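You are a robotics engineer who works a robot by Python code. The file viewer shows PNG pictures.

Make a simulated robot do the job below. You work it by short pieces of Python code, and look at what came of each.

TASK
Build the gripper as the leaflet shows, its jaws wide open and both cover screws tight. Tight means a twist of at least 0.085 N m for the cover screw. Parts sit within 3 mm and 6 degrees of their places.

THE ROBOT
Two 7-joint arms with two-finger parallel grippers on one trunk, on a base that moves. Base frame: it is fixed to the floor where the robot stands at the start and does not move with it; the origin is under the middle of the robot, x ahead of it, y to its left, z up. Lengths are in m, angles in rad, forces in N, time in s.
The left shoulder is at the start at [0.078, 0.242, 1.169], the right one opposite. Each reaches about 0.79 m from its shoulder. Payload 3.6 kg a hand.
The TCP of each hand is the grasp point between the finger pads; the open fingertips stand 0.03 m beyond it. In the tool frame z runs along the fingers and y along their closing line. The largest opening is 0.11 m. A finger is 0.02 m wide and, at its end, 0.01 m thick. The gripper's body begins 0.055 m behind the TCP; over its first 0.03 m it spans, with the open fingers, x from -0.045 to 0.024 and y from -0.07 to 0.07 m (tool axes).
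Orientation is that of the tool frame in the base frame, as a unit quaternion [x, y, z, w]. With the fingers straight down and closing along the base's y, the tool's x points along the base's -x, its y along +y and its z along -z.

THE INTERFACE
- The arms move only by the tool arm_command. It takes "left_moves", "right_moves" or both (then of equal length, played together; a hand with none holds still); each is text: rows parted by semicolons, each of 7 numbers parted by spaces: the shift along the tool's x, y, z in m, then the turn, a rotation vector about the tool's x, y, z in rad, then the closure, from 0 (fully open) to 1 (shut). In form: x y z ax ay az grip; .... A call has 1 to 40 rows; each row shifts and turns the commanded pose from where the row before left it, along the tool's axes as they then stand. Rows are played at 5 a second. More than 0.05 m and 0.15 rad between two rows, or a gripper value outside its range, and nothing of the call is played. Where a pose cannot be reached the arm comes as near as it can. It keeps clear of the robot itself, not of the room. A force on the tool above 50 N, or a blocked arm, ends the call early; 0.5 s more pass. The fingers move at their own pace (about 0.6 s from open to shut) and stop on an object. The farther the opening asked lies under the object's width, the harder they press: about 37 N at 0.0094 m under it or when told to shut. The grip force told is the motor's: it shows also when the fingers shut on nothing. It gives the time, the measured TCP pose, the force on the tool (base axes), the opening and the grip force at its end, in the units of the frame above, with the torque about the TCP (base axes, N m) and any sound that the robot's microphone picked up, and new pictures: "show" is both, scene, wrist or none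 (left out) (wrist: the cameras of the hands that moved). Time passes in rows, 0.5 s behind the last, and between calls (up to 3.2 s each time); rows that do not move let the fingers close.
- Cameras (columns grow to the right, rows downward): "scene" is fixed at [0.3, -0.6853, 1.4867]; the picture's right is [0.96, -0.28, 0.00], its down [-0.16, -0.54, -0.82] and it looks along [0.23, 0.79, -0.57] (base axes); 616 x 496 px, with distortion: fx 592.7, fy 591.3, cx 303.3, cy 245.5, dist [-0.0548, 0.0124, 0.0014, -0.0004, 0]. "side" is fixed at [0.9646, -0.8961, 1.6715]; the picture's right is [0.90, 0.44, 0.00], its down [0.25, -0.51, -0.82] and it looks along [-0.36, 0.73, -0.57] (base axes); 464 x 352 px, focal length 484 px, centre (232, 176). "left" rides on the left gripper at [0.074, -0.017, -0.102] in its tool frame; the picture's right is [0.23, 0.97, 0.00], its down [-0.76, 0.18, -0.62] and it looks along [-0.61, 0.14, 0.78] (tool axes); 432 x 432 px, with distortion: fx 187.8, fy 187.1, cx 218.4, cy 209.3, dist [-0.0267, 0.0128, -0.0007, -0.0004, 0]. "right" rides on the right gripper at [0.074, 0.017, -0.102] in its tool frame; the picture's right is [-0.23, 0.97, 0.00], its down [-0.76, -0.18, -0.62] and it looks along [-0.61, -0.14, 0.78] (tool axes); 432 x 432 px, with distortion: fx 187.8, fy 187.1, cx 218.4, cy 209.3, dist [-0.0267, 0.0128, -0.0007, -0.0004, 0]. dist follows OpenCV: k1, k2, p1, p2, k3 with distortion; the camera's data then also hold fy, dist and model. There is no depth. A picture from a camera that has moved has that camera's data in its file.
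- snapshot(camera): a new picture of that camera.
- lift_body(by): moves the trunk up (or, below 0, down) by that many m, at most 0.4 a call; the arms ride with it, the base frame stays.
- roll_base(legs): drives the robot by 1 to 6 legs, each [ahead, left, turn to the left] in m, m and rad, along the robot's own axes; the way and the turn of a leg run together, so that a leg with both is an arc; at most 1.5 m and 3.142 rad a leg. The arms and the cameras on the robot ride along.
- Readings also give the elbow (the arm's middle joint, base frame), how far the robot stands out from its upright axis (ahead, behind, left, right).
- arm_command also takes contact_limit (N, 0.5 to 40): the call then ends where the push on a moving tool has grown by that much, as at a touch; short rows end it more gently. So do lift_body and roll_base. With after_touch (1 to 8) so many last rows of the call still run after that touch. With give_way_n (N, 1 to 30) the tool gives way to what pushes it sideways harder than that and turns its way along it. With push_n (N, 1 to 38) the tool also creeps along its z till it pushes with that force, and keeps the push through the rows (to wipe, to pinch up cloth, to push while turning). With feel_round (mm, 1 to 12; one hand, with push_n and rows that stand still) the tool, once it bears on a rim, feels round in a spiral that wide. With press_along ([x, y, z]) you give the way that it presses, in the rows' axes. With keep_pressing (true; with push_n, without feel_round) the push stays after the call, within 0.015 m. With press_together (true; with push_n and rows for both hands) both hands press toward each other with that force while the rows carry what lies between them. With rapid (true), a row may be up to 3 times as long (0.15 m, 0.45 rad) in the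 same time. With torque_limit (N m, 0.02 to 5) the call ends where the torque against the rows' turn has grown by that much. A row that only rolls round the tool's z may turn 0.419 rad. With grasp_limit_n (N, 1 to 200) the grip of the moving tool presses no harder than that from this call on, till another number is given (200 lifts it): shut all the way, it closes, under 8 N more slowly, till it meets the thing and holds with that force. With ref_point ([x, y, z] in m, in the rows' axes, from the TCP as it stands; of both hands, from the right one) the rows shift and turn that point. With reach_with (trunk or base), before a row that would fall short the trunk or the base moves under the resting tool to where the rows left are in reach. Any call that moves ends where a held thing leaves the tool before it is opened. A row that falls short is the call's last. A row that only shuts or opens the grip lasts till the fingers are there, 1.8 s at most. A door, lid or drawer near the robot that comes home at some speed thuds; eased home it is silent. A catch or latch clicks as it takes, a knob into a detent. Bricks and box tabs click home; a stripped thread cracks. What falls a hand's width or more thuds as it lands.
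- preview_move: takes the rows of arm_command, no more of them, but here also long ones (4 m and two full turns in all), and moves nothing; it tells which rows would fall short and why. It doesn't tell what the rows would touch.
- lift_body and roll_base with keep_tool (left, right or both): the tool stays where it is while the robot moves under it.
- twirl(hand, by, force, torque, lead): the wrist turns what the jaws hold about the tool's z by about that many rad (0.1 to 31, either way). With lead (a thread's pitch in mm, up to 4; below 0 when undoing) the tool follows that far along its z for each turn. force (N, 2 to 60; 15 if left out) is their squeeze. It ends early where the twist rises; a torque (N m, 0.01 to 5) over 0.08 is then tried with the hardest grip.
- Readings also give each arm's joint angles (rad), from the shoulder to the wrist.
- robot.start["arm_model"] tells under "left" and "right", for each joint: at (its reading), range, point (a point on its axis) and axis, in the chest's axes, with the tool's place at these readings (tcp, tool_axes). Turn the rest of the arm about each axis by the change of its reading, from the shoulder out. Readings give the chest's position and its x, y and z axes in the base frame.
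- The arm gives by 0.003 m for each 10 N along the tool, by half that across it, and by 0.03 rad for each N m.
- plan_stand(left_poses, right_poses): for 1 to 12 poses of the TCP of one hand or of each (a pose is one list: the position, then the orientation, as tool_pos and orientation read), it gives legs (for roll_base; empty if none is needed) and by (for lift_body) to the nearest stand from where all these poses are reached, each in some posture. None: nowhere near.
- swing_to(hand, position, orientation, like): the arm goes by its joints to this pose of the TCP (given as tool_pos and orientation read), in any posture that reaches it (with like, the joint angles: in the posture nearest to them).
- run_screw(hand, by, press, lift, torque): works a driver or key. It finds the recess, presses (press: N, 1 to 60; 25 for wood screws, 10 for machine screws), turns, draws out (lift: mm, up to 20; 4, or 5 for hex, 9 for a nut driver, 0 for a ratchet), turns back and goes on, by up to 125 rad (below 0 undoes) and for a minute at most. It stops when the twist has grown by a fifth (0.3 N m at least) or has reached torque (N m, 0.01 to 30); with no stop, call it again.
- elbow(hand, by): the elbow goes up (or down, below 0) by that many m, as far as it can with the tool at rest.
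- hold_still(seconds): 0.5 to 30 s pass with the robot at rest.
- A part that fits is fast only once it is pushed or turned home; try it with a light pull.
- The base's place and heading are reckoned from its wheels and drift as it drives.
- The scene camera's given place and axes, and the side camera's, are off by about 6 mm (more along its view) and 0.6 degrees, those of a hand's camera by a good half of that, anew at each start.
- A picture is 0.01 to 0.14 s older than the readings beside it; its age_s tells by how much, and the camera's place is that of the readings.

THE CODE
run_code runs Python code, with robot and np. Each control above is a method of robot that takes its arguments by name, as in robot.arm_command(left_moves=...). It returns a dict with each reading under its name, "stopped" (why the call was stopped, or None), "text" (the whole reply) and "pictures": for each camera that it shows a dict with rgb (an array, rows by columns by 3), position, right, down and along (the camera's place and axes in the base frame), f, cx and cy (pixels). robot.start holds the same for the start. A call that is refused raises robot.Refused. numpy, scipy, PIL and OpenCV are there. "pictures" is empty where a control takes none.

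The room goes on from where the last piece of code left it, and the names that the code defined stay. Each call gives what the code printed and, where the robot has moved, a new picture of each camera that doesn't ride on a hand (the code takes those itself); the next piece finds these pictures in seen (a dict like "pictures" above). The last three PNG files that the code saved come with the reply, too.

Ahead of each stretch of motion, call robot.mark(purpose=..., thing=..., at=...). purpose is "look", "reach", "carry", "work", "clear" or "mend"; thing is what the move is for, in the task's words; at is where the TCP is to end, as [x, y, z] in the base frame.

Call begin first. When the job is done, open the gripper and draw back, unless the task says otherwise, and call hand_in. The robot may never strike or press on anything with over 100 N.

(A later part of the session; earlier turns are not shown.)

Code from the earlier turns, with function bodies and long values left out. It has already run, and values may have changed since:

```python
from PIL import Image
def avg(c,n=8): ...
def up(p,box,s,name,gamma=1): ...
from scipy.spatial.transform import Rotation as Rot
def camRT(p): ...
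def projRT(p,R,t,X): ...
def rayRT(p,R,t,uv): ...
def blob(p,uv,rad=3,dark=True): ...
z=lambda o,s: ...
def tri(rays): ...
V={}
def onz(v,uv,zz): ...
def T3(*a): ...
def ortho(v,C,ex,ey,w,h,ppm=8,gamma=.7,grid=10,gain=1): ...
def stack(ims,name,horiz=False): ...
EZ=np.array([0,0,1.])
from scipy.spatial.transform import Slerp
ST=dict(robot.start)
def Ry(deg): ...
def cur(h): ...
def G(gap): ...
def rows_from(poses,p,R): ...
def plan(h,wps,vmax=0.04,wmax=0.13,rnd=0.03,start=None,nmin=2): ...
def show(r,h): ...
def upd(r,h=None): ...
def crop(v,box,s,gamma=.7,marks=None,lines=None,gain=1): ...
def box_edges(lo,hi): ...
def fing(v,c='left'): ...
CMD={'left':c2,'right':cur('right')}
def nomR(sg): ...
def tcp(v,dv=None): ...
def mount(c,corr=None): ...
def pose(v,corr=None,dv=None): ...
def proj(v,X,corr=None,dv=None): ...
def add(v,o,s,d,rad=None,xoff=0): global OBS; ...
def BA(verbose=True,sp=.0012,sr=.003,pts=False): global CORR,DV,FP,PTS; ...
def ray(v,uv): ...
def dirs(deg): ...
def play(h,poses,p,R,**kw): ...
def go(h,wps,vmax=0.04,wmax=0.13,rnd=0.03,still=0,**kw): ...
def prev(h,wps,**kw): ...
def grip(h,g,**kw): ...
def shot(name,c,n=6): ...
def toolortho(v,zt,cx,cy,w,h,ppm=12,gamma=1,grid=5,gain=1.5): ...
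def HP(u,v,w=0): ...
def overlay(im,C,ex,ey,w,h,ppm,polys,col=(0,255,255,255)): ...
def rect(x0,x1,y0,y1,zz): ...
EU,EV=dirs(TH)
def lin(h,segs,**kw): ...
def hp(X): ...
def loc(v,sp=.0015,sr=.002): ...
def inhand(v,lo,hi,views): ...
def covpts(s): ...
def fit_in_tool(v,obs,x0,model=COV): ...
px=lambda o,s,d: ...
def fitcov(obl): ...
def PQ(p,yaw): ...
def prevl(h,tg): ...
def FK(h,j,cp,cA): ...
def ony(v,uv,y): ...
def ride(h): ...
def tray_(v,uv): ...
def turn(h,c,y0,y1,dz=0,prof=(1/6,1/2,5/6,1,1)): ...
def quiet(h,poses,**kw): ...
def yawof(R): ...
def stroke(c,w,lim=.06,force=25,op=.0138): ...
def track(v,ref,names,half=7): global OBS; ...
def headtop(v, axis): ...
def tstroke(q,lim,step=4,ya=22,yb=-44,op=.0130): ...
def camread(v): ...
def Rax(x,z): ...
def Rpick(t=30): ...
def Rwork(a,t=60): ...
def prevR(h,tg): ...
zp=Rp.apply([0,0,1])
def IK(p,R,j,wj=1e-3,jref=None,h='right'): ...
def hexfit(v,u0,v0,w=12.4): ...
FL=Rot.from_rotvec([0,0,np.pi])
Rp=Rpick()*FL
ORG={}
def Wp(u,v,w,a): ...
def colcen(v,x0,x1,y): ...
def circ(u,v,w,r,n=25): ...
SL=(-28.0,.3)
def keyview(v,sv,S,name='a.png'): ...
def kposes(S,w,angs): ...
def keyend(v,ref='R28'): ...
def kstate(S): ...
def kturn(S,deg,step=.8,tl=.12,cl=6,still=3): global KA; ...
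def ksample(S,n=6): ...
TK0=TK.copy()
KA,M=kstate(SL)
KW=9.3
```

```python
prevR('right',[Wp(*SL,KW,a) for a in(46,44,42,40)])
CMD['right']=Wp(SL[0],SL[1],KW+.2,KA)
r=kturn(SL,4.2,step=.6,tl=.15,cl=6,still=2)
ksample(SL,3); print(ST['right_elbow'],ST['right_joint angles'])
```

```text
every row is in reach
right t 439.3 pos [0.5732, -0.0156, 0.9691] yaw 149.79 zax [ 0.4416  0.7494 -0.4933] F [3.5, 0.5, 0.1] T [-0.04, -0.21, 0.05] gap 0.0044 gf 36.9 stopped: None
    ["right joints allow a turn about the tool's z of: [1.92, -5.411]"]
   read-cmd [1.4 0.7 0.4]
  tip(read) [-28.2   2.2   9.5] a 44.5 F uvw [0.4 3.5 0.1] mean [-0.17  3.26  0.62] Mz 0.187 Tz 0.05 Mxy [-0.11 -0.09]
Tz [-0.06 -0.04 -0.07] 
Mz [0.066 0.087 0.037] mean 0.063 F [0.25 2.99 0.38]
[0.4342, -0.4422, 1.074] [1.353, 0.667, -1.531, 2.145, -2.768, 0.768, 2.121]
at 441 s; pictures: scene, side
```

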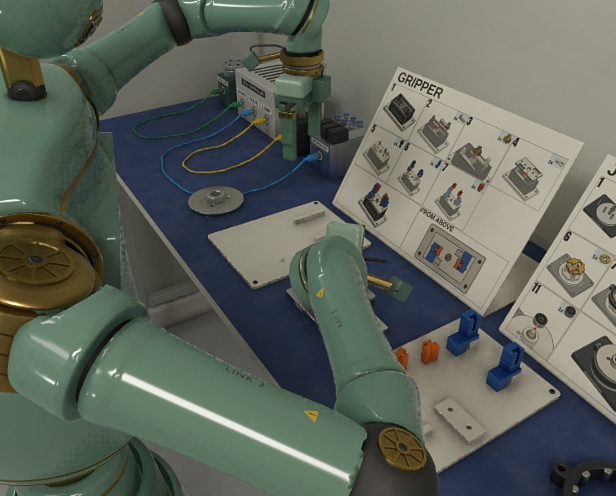

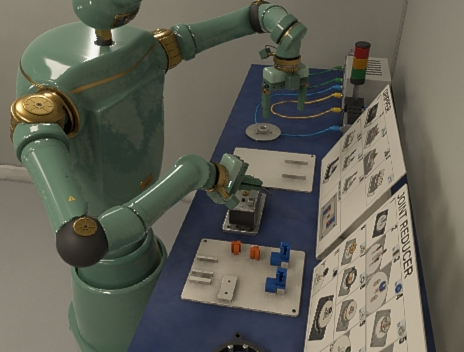

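```python
CMD['right']=Wp(SL[0],SL[1]-.55,KW,KA)
r=kturn(SL,2.6,step=.33,tl=.3,cl=7,still=2)
p1=cur('right'); j1=np.array(ST['right_joint angles'])
ksample(SL,4); kstate(SL); print((cur('right')[0]-p1[0])*1000,(cur('right')[1]*p1[1].inv()).as_rotvec()*1000,np.array(ST['right_joint angles'])-j1,ST['right_joint angles'])
shot('R45','right',12)
stack([crop(v,(180,95,290,225),5,gamma=.8,gain=1.2) for v in('R44','R45')],'a.png',True)
```

```text
right t 443.0 pos [0.5713, -0.0156, 0.9705] yaw 147.56 zax [ 0.4686  0.7308 -0.4964] F [1.7, 0.4, -0.3] T [-0.13, -0.21, 0.06] gap 0.0044 gf 36.8 stopped: None
    ["right joints allow a turn about the tool's z of: [1.745, -5.236]"]
   read-cmd [1.2 1.7 1.8]
  tip(read) [-29.1   1.8  10.9] a 42.3 F uvw [ 0.1  1.7 -0.3] mean [-0.85  1.21 -1.27] Mz 0.121 Tz 0.06 Mxy [-0.14 -0.14]
Tz [ 0.05  0.04 -0.01  0.02] 
Mz [0.123 0.102 0.062 0.096] mean 0.096 F [-0.38  1.61 -1.79]
  tip(read) [-28.9   1.9  10.7] a 42.2 F uvw [-0.4  1.6 -2.4] mean [-0.23  1.78 -2.59] Mz 0.096 Tz 0.02 Mxy [-0.02  0.02]
[ 0.1 -0.2 -0.2] [-1.09    2.4041 -3.6101] [-0.002  0.     0.002  0.    -0.003  0.002  0.002] [1.344, 0.661, -1.529, 2.164, -2.841, 0.824, 2.175]
at 445 s; pictures: scene, side, a.png
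```

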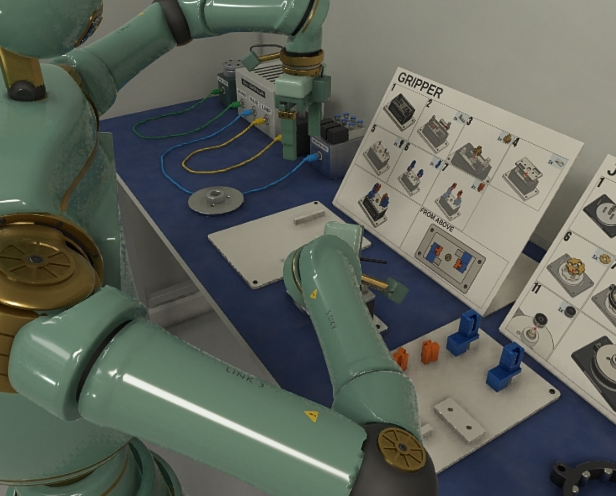

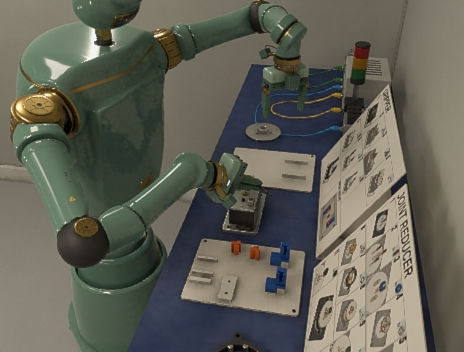

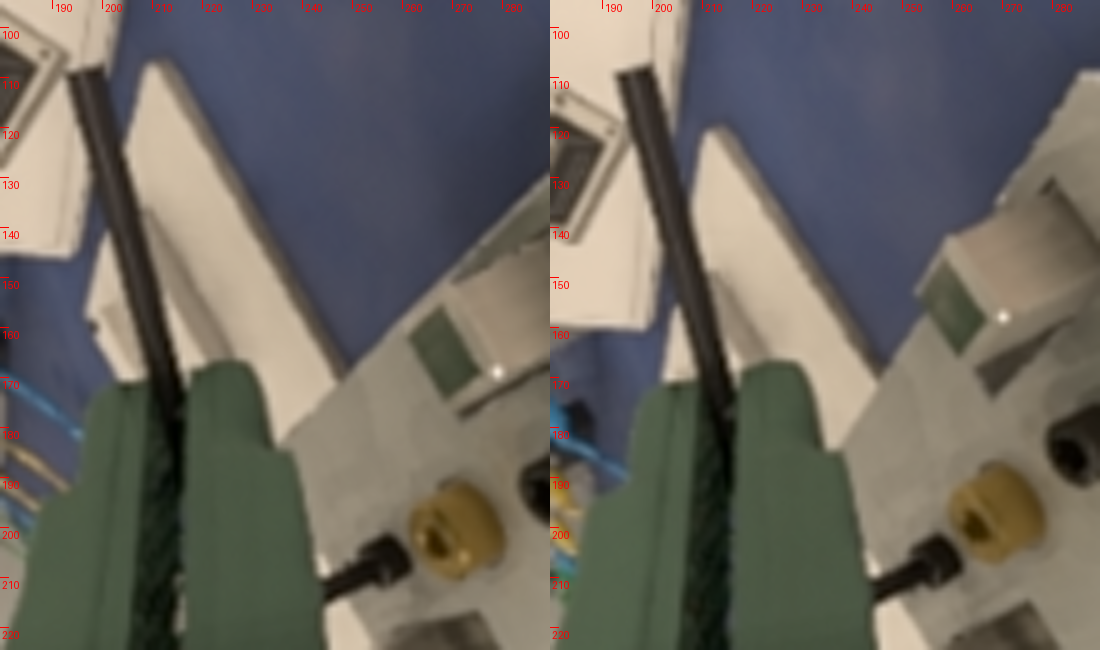

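```python
a=KA+1.2
r=lin('right',[(*Wp(*SL,KW,a),2),(*Wp(*SL,KW+4.5,a),3),(*Wp(*SL,KW+7,a),1)],contact_limit=7)
if not r['stopped']:
    RK=Rot.from_rotvec([0,-.073,0]); TK=np.array([0,0,.025])+RK.apply(TK0-[0,0,.025]); SD=RK.apply([0,.866,.5]).tolist(); print(TK,SD)
    def Wp(u,v,w,a):
        S=Rwork(a)*FL*RK.inv(); return HP(u,v,w)-S.apply(TK),S
    p,R=CMD['right']; t0=hp(p+R.apply(TK)); print(t0)
    # the tip stood over the socket when it came out
    CMD['right']=(HP(*SL,t0[2])-R.apply(TK),R)
    R1=Wp(*SL,16,109.5)[1]; sl=Slerp([0,1],Rot.concatenate([R,R1])); n=14; poses=[]
    for i in range(1,n+1):
        s=(1-np.cos(np.pi*i/n))/2; S=sl(s); poses.append((HP(*SL,t0[2]+(17.5-t0[2])*s+3*np.sin(np.pi*i/n))-S.apply(TK),S,1.))
    for w in(16.7,16.1,15.6,15.2,15,15): poses.append((*Wp(*SL,w,109.5),1.))
    r=play('right',poses,*CMD['right']); kstate(SL); KA=109.5
    shot('R46','right',20); shot('sc41','scene',20); keyview('R46','sc41',SL)
```

```text
right t 446.7 pos [0.5729, -0.0155, 0.9754] yaw 148.31 zax [ 0.4583  0.7383 -0.4948] F [0.5, 0.1, -0.1] T [-0.04, 0.02, -0.02] gap 0.0044 gf 37.3 stopped: None
    ["right joints allow a turn about the tool's z of: [1.92, -5.411]"]
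   read-cmd [ 2.   1.3 -0.3]
[-0.0402  0.0277  0.0384] [-0.03646759055336908, 0.866, 0.49866834152493766]
[-28.6705  -0.5704  17.7868]
right t 450.9 pos [0.5929, 0.0244, 0.9746] yaw -149.10 zax [-0.4263  0.7547 -0.4987] F [0.0, 0.0, 0.6] T [0.01, -0.02, 0.03] gap 0.0044 gf 37.2 stopped: None
    ["right joints allow a turn about the tool's z of: [3.84, -2.793]"]
   read-cmd [1.8 0.9 0.3]
  tip(read) [-28.5   2.6  15. ] a 104.5 F uvw [0.  0.  0.6] mean [0.  0.  0.6] Mz 0.030 Tz 0.03 Mxy [ 0.01 -0.05]
tip by model [-28.    0.3  15. ]
at 451 s; pictures: scene, side, a.png
```

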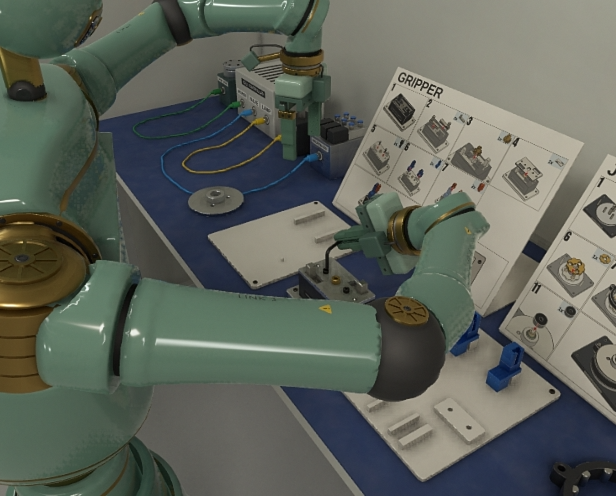

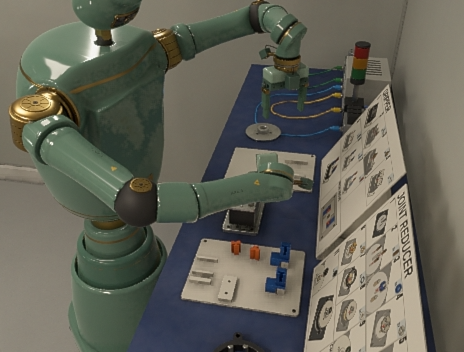

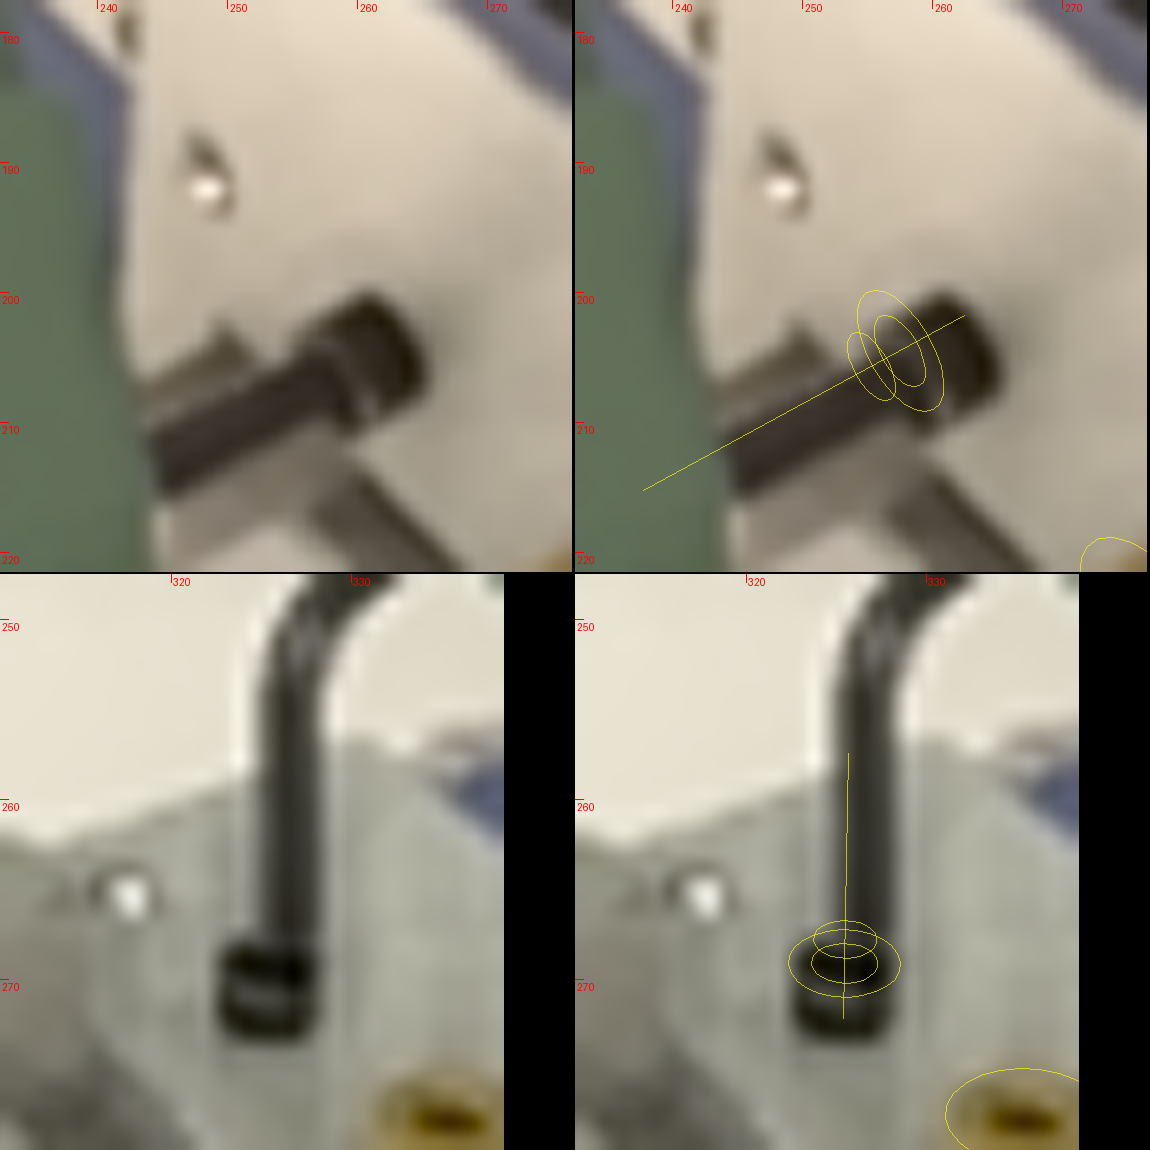

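```python
def kstate(S):
    p,R=cur('right'); F=np.array(ST['right_contact_force']); T=np.array(ST['right_torque']); tip=p+R.apply(TK)
    Fm=np.array(ST['right_mean force']) if 'mean force' in ST['text'] else F
    M=T+np.cross(p-HP(*S,10),Fm); z=(R*RK).apply([0,0,1]); a=np.degrees(np.arctan2(-z@EU,z@EV))
    print('  tip(read)',hp(tip).round(1),'a %.1f'%a,'F uvw',np.array([F@EU,F@EV,F[2]]).round(1),'mean',np.array([Fm@EU,Fm@EV,Fm[2]]).round(2),'Mz %.3f'%M[2],'Tz',T[2],'Mxy',M[:2].round(2))
    return a,M[2]
CMD['right']=Wp(-27.2,1.5,14.6,109.5)
r=lin('right',[(*Wp(*SL,13.4,109.5),4),(*Wp(*SL,8.9,109.5),9)],contact_limit=3.5); kstate(SL)
shot('R47','right',12); shot('sc42','scene',12); V['R47']['cmd']=Wp(*SL,9.3,109.5); keyview('R47','sc42',SL)
```

```text
right t 453.8 pos [0.5904, 0.024, 0.9692] yaw -149.16 zax [-0.4271  0.7556 -0.4967] F [0.6, -0.9, -0.4] T [-0.07, -0.01, 0.02] gap 0.0044 gf 37.5 stopped: None
    ["right joints allow a turn about the tool's z of: [4.014, -2.793]"]
   read-cmd [-0.7  0.5  1. ]
  tip(read) [-28.8  -0.    9.7] a 109.3 F uvw [ 1.   0.3 -0.4] mean [ 1.02  0.35 -0.4 ] Mz -0.020 Tz 0.02 Mxy [-0.03  0.03]
tip by model [-28.    0.3   9.3]
at 454 s; pictures: scene, side, a.png
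```

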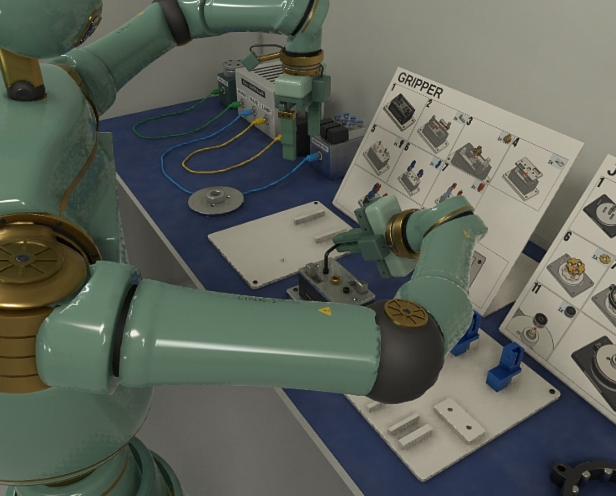

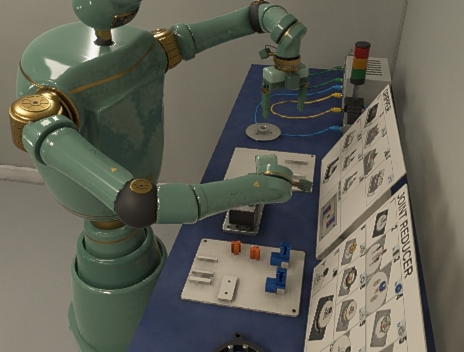

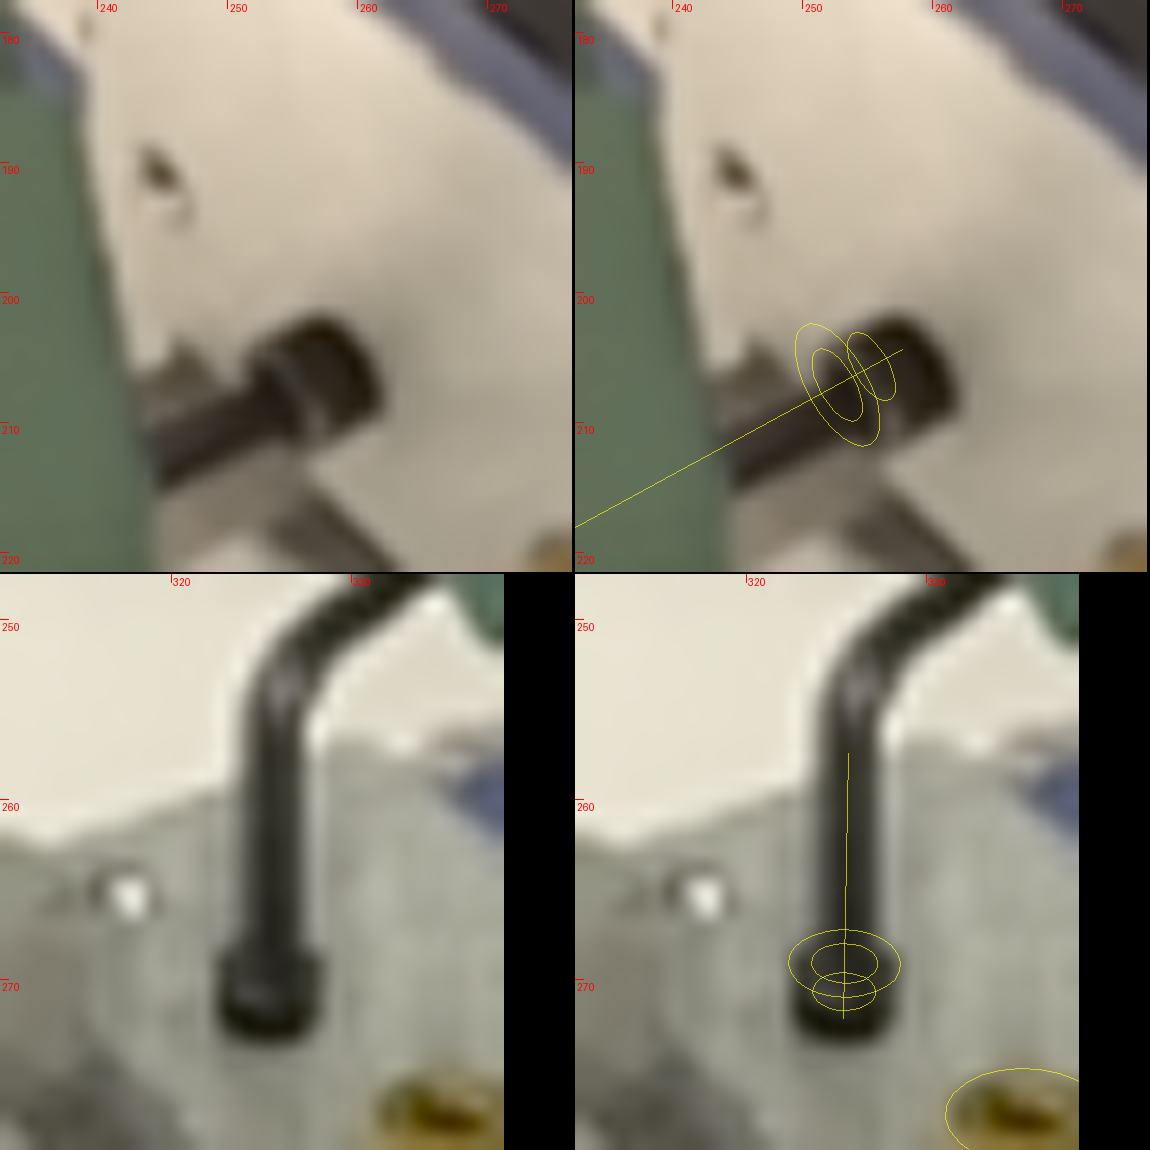

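```python
KW=8.6; CMD['right']=Wp(SL[0]-.3,SL[1],8.9,109.5); KA=109.5
r=kturn(SL,13.5,step=.7,tl=.28,cl=8,still=2)
ksample(SL,3)
shot('R48','right',12)
stack([crop(v,(180,95,290,225),5,gamma=.8,gain=1.2) for v in('R47','R48')],'a.png',True)
```

```text
right t 460.0 pos [0.5909, 0.0148, 0.9689] yaw -161.94 zax [-0.25    0.8338 -0.4922] F [-2.7, -0.3, -2.3] T [-0.01, -0.04, 0.17] gap 0.0044 gf 36.8 stopped: None
    ["right joints allow a turn about the tool's z of: [3.84, -2.967]"]
   read-cmd [0.3 1.4 1. ]
  tip(read) [-29.2   1.    9.5] a 96.5 F uvw [-0.4 -2.7 -2.3] mean [-0.01 -2.33 -2.33] Mz 0.132 Tz 0.17 Mxy [ 0.03 -0.04]
Tz [0.11 0.04 0.08] 
Mz [0.058 0.002 0.043] mean 0.034 F [-0.07 -2.71 -2.43]
at 462 s; pictures: scene, side, a.png
```

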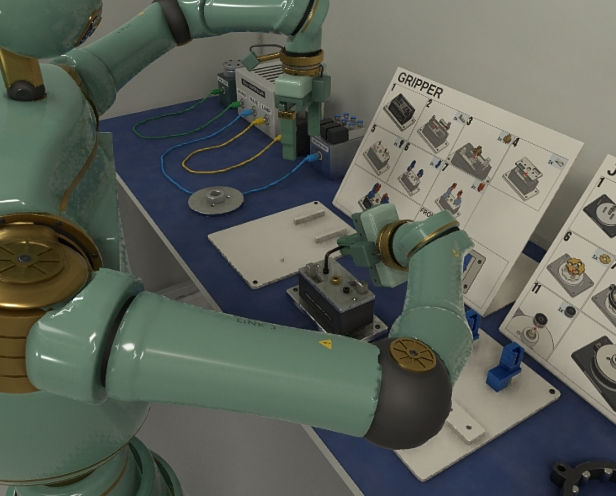

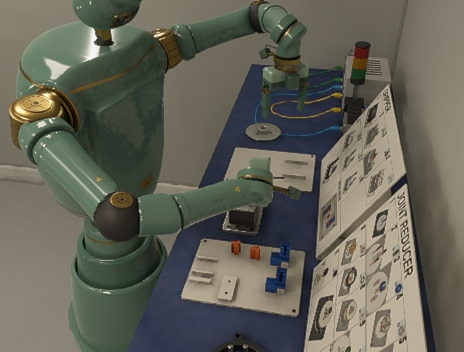

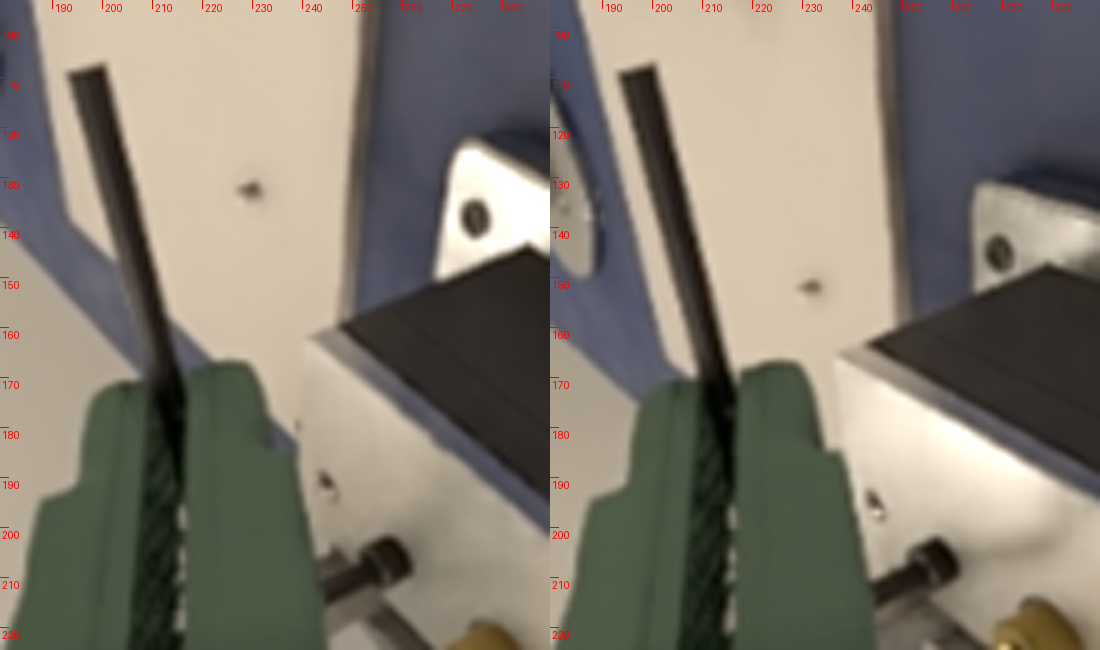

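```python
CMD['right']=Wp(SL[0],SL[1]+.5,KW+.45,KA)
for i in range(3):
    r=kturn(SL,2.4,step=.6,tl=.25,cl=8,still=0)
    if r['stopped']: break
shot('R49','right',12)
stack([crop(v,(180,95,290,225),5,gamma=.8,gain=1.2) for v in('R48','R49')],'a.png',True)
```

```text
right t 462.8 pos [0.5895, 0.0134, 0.9694] yaw -164.39 zax [-0.2139  0.8444 -0.4911] F [-1.5, 2.4, 0.7] T [0.05, 0.0, 0.18] gap 0.0044 gf 37.0 stopped: None
    ["right joints allow a turn about the tool's z of: [3.84, -3.142]"]
   read-cmd [-0.8  1.8  1.5]
  tip(read) [-29.9   0.1  10. ] a 94.0 F uvw [-2.7 -0.8  0.7] mean [-2.71 -0.83  0.7 ] Mz 0.269 Tz 0.18 Mxy [-0.06 -0.1 ]
right t 463.8 pos [0.5909, 0.0111, 0.9698] yaw -166.69 zax [-0.1778  0.8529 -0.491 ] F [0.9, 1.7, 0.2] T [0.08, -0.15, 0.14] gap 0.0044 gf 37.0 stopped: None
    ["right joints allow a turn about the tool's z of: [3.84, -3.142]"]
   read-cmd [1.  1.3 1.9]
  tip(read) [-28.8   1.9  10.2] a 91.6 F uvw [-1.4  1.3  0.2] mean [-1.41  1.31  0.2 ] Mz 0.221 Tz 0.14 Mxy [ 0.   -0.12]
right t 465.0 pos [0.5897, 0.0102, 0.9704] yaw -169.16 zax [-0.1418  0.86   -0.4902] F [0.2, 3.5, 1.2] T [0.14, -0.08, 0.09] gap 0.0044 gf 36.5 stopped: None
    ["right joints allow a turn about the tool's z of: [4.014, -3.316]"]
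   read-cmd [0.3 2.1 2.5]
  tip(read) [-29.9   1.3  10.9] a 89.2 F uvw [-3.3  1.1  1.2] mean [-3.33  1.1   1.2 ] Mz 0.238 Tz 0.09 Mxy [-0.03 -0.12]
at 465 s; pictures: scene, side, a.png
```

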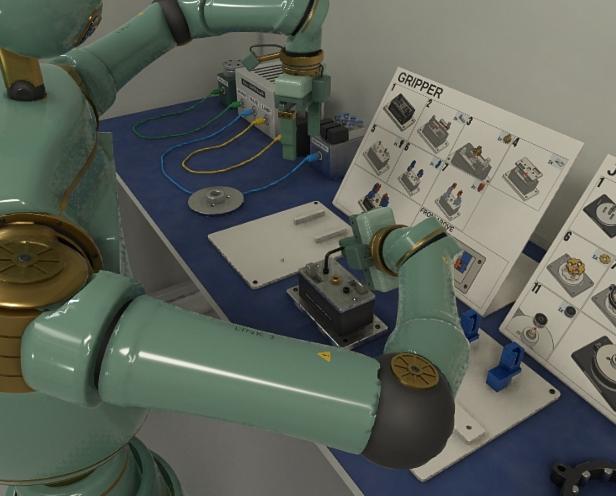

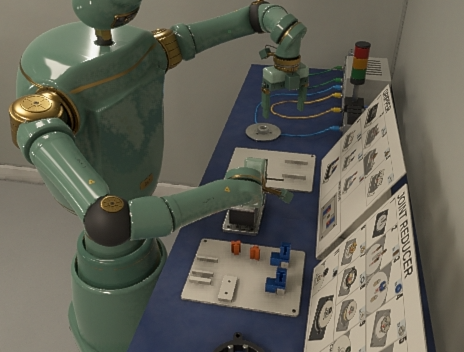

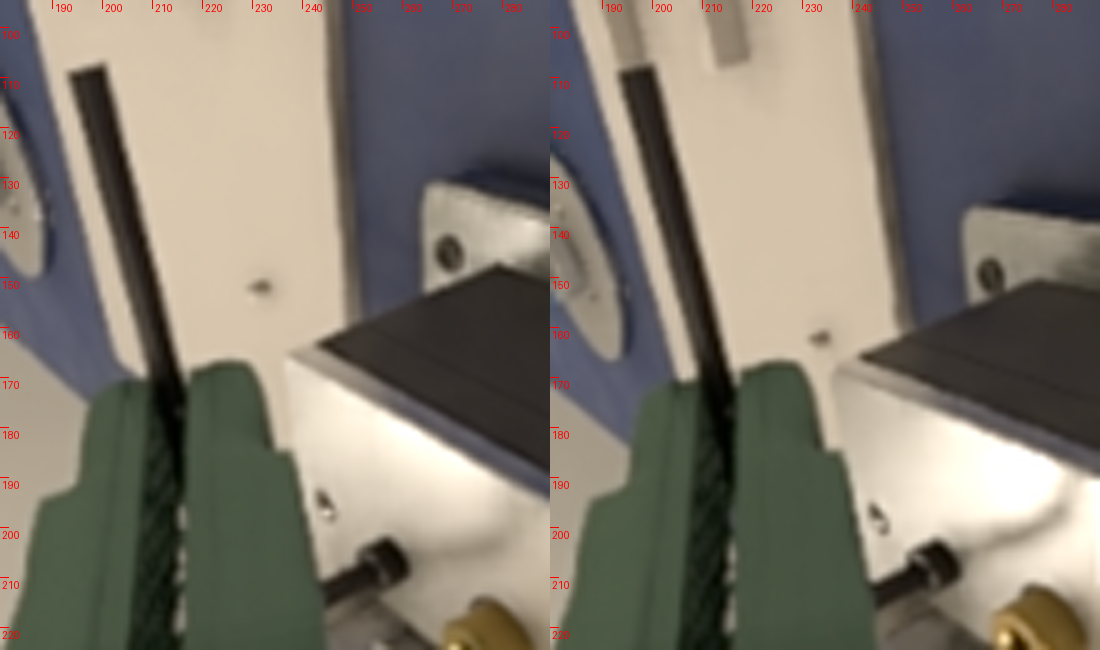

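```python
robot.mark(purpose='clear',thing='cover screw',at=Wp(*SL,17,KA+1.5)[0].tolist())
a=KA+1.8
r=lin('right',[(*Wp(*SL,KW,a),2),(*Wp(*SL,KW+4.5,a),3),(*Wp(*SL,KW+8,a),1)],contact_limit=8); kstate(SL)
Rq=Rp*RK.inv(); KG=HP(220.7,-70.9,-37.0); KQ=KG-Rq.apply([0,0,.025])
p,R=CMD['right']; mid=Slerp([0,1],Rot.concatenate([R,Rq]))
wps=[(p+EZ*.028+EU*.006,R,1.),(HP(170,-30,85),mid(.6),1.),(KQ+EZ*.03,Rq,1.),(KQ+EZ*.012,Rq,1.)]
poses,p,R=plan('right',wps,.035,.12,.03,start=CMD['right'])
for q,S,_ in poses: print(hp(q).round(),'tip',hp(q+S.apply(TK)).round(),'free',hp(q+S.apply([.053,0,.029])).round(),'low',min(hp(q+S.apply([x,y,-.055]))[2] for x in(-.045,.024) for y in(-.07,.07)).round())
prev('right',wps,vmax=.035,wmax=.12,rnd=.03)
```

```text
right t 466.7 pos [0.5892, 0.0098, 0.9769] yaw -168.00 zax [-0.1623  0.8555 -0.4916] F [0.0, 0.1, 0.5] T [-0.02, 0.02, 0.0] gap 0.0044 gf 37.3 stopped: None
    ["right joints allow a turn about the tool's z of: [3.84, -3.142]"]
   read-cmd [-0.6  0.4  1. ]
  tip(read) [-28.9  -0.   17.6] a 90.5 F uvw [-0.1  0.   0.5] mean [-0.1   0.03  0.5 ] Mz 0.004 Tz 0.0 Mxy [-0.03 -0.  ]
[-5. 38. 70.] tip [-26.   0.  25.] free [-27.  93.  57.] low 35.0
[ 2. 36. 88.] tip [-18.  -1.  42.] free [-20.  91.  76.] low 53.0
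[18. 30. 89.] tip [ 4. -5. 40.] free [-7. 84. 79.] low 57.0
[34. 24. 88.] tip [25. -9. 36.] free [ 6. 76. 80.] low 60.0
[51. 18. 88.] tip [ 47. -12.  33.] free [19. 68. 81.] low 64.0
[67. 11. 88.] tip [ 69. -14.  31.] free [32. 60. 82.] low 69.0
[83.  5. 87.] tip [ 91. -16.  29.] free [45. 52. 82.] low 75.0
[99. -2. 87.] tip [112. -18.  28.] free [58. 43. 83.] low 81.0
[115.  -8.  86.] tip [133. -19.  28.] free [72. 34. 82.] low 88.0
[131. -14.  86.] tip [153. -21.  28.] free [85. 25. 82.] low 95.0
[147. -21.  86.] tip [174. -21.  29.] free [99. 16. 81.] low 102.0
[163. -27.  85.] tip [193. -22.  31.] free [113.   6.  79.] low 109.0
[174. -34.  79.] tip [207. -23.  28.] free [122.  -4.  72.] low 112.0
[182. -42.  69.] tip [217. -25.  21.] free [129. -14.  61.] low 100.0
[189. -50.  59.] tip [227. -27.  15.] free [135. -25.  49.] low 85.0
[197. -57.  49.] tip [235. -29.   9.] free [142. -36.  37.] low 71.0
[204. -65.  39.] tip [243. -31.   4.] free [149. -46.  24.] low 57.0
[211. -72.  29.] tip [250. -34.  -1.] free [156. -56.  12.] low 43.0
[219. -80.  19.] tip [257. -37.  -5.] free [164. -66.  -1.] low 30.0
[223. -83.   5.] tip [260. -39. -17.] free [168. -71. -17.] low 15.0
[223. -83.  -3.] tip [260. -39. -25.] free [168. -71. -25.] low 6.0
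21 every row is in reach
at 467 s; pictures: scene, side
```

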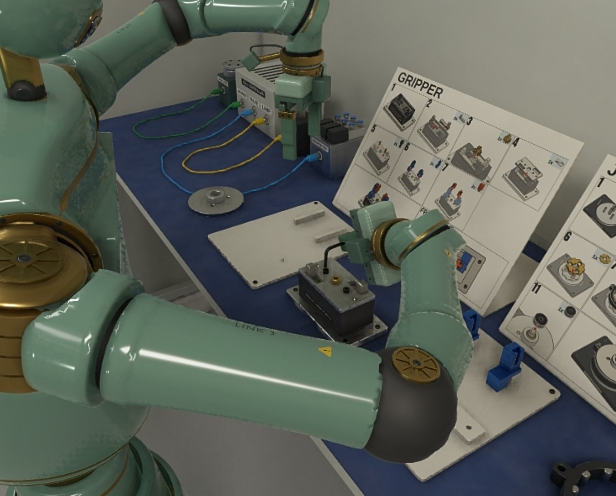

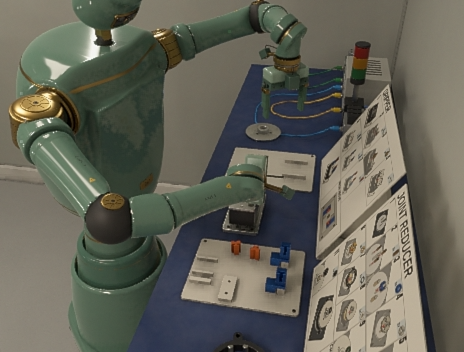

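```python
robot.mark(purpose='carry',thing='hex key',at=KQ.tolist())
poses+= [(KQ+EZ*w,Rq,1.) for w in(.008,.006,.0048,.004)]
r=play('right',poses,p,R)
shot('R50','right',12)
track('R50','R27',['T2a','T2b','J1a','J2a','J2b','P1a','P2a']); loc('R50',.002,.004); camread('R50')
p,R=tcp('R50'); print(hp(p+R.apply([0,0,.025])),hp(p+R.apply(TK)))
stack([crop(v,(150,70,290,240),5,gamma=.8,gain=1.2) for v in('R28','R50')],'a.png',True)
```

```text
right t 471.9 pos [0.5344, -0.2423, 0.9027] yaw -72.48 zax [ 0.4629  0.2101 -0.8612] F [-0.7, 0.6, -0.2] T [0.02, -0.01, -0.01] gap 0.0044 gf 36.9 stopped: None
    ["right joints allow a turn about the tool's z of: [4.189, -2.793]"]
   read-cmd [ 2.4  0.9 -0.6]
R50 dv [ 1.78  0.89  0.15  0.42  5.79 10.35] res [[0.0, 0.2], [0.0, -0.2], [0.2, 0.1], [-0.1, 0.2], [-0.4, 0.0], [0.3, -0.5], [-0.3, -0.1]] tcp(h) [222.12 -81.41 -11.26]
R50 read [ 2.4  0.9 -0.6] [ 8.4 -1.8  7.2] cam [ 2.5  0.2 -2.3] [ 7.2 -1.5  6.8]
[220.1292 -69.0836 -32.9178] [258.8938 -36.5441 -33.4355]
at 472 s; pictures: scene, side, a.png
```

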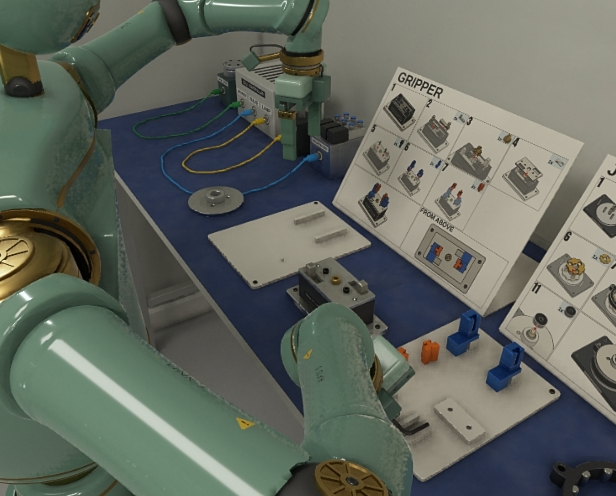

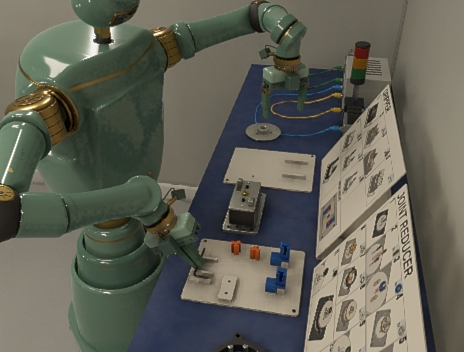

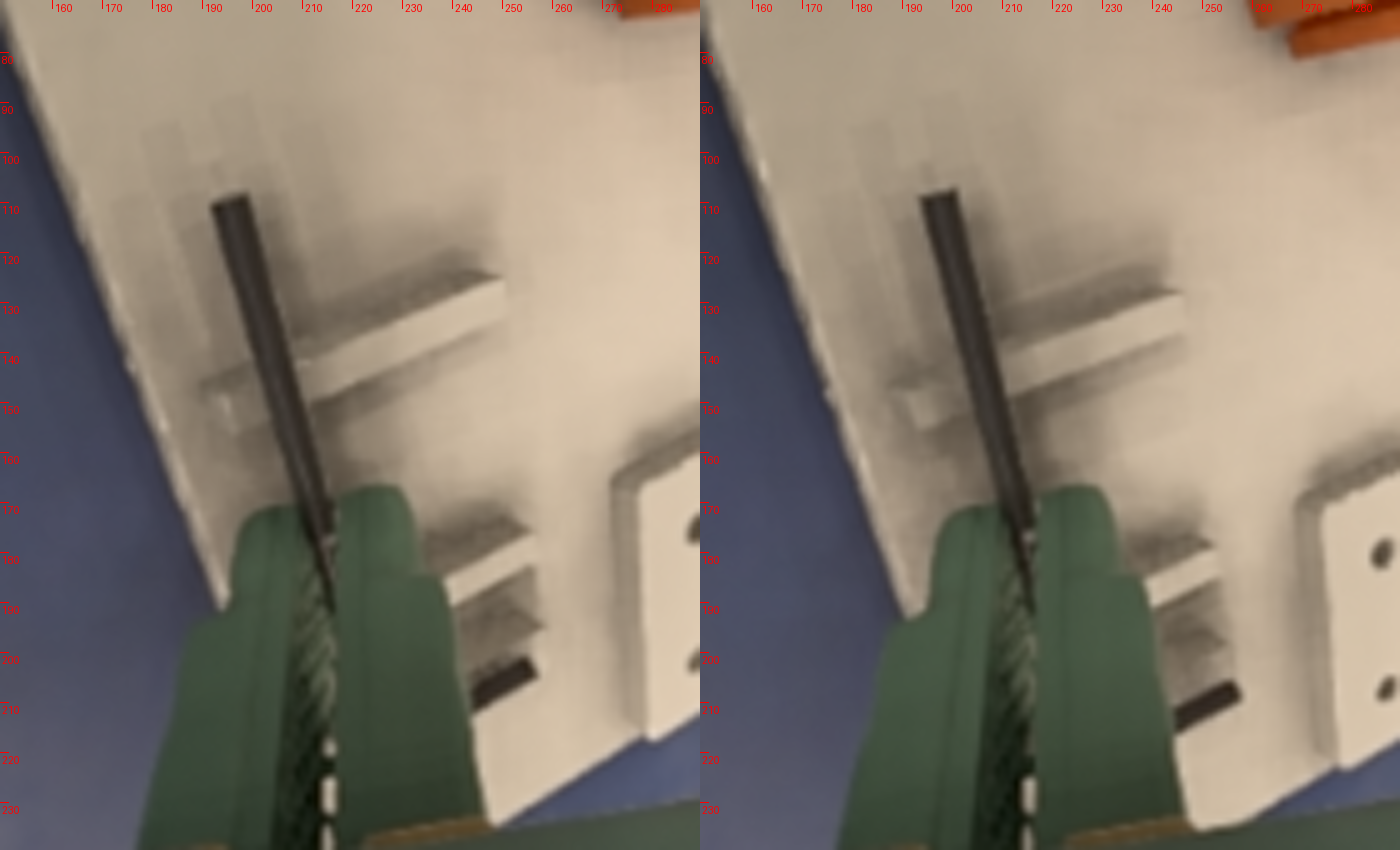

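```python
p,R=CMD['right']; CMD['right']=(p+np.array([.0019,.0009,-.0001]),Rot.from_rotvec([.006,0,.008])*R)
r=lin('right',[(KQ+EZ*.0022,Rq,2),(KQ+EZ*.0004,Rq,3)],contact_limit=2.5)
robot.mark(purpose='clear',thing='hex key',at=(KQ-zp*.015+EZ*.01).tolist())
r=grip('right',G(.0082))
shot('R51','right',12)
stack([crop(v,(150,70,290,240),5,gamma=.8,gain=1.2) for v in('R27','R51')],'a.png',True)
```

```text
right t 473.2 pos [0.5316, -0.245, 0.9015] yaw -73.20 zax [ 0.4658  0.197  -0.8627] F [0.1, -0.2, 1.8] T [0.05, 0.02, 0.0] gap 0.0044 gf 37.4 stopped: stopped in row 4 (right hand): the force on the tool changed by as much as was asked; the commanded pose now lies on the row's line, as far along as the tool got
    ["right joints allow a turn about the tool's z of: [4.189, -2.793]", "stopped in row 4 (right hand): the force on the tool changed by as much as was asked; the commanded pose now lies on the row's line, as far along as the tool got"]
   read-cmd [-0.4 -1.8  1.8]
right t 473.9 pos [0.5316, -0.2435, 0.9017] yaw -73.20 zax [ 0.4658  0.197  -0.8627] F [-0.2, 0.9, 0.2] T [0.02, 0.0, -0.02] gap 0.0079 gf 0.0 stopped: None
    ["right joints allow a turn about the tool's z of: [4.189, -2.793]"]
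   read-cmd [-0.4 -0.3  2. ]
at 474 s; pictures: scene, side, a.png
```

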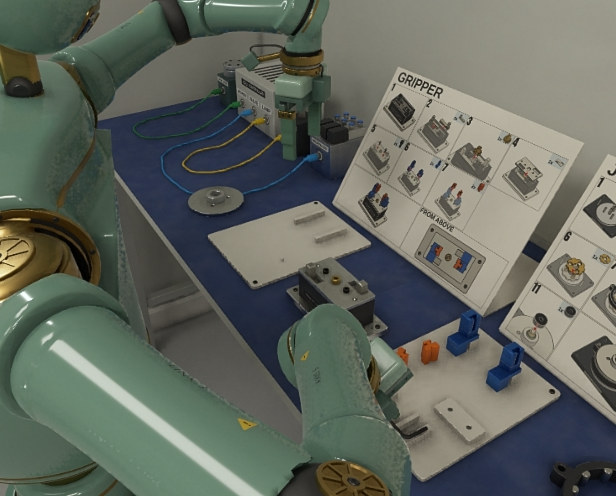

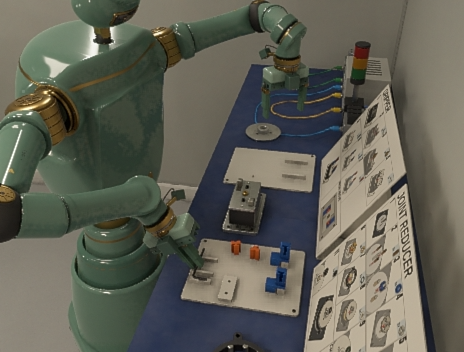

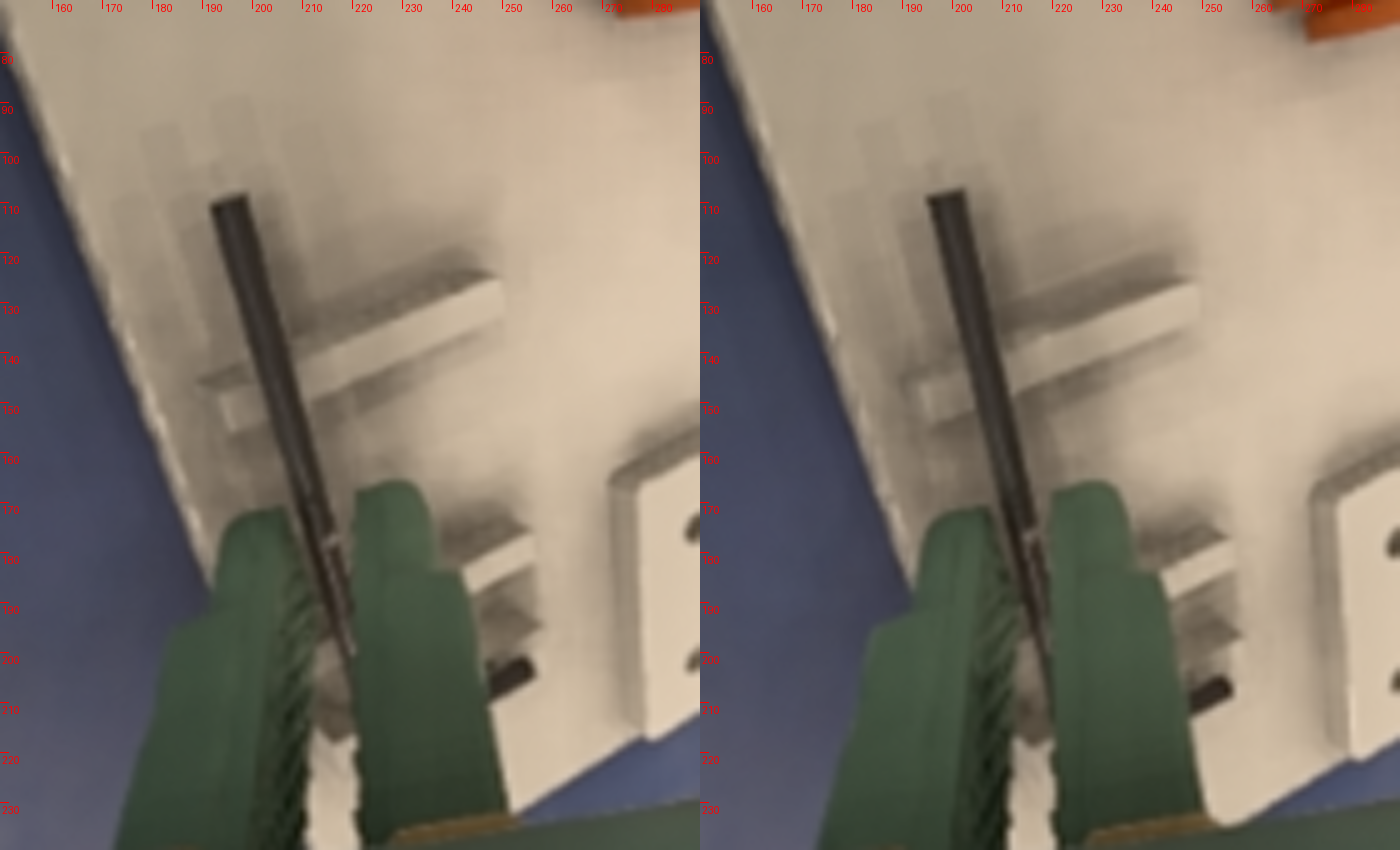

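```python
ims=[]
for v in ['R2','R3','R16','R26','sc30','sd30']:
    X=np.array([HP(u,vv,w) for u in(155,266) for vv in(85,140) for w in(-50,12)]); uv=proj(v,X)
    lo=np.maximum(uv.min(0)-4,0).astype(int); hi=np.minimum(uv.max(0)+4,[V[v]['f32'].shape[1],V[v]['f32'].shape[0]]).astype(int)
    s=min(620/(hi[0]-lo[0]),520/(hi[1]-lo[1])); s=int(s*2)/2
    im=crop(v,(lo[0],lo[1],hi[0],hi[1]),s,gamma=.7,gain=1.15); ORG[v,'J']=(lo,s); o=Image.new('RGB',(620,520)); o.paste(im,(0,0)); ims.append(o); print(v,lo,s)
for k,nm in enumerate('abc'): stack(ims[2*k:2*k+2],nm+'.png',True)
```

```text
R2 [247 136] 5.0
R3 [263 104] 3.0
R16 [282 104] 3.0
R26 [315   0] 3.0
sc30 [436 298] 5.0
sd30 [258 233] 7.5
at 474 s; pictures: a.png, b.png, c.png
```

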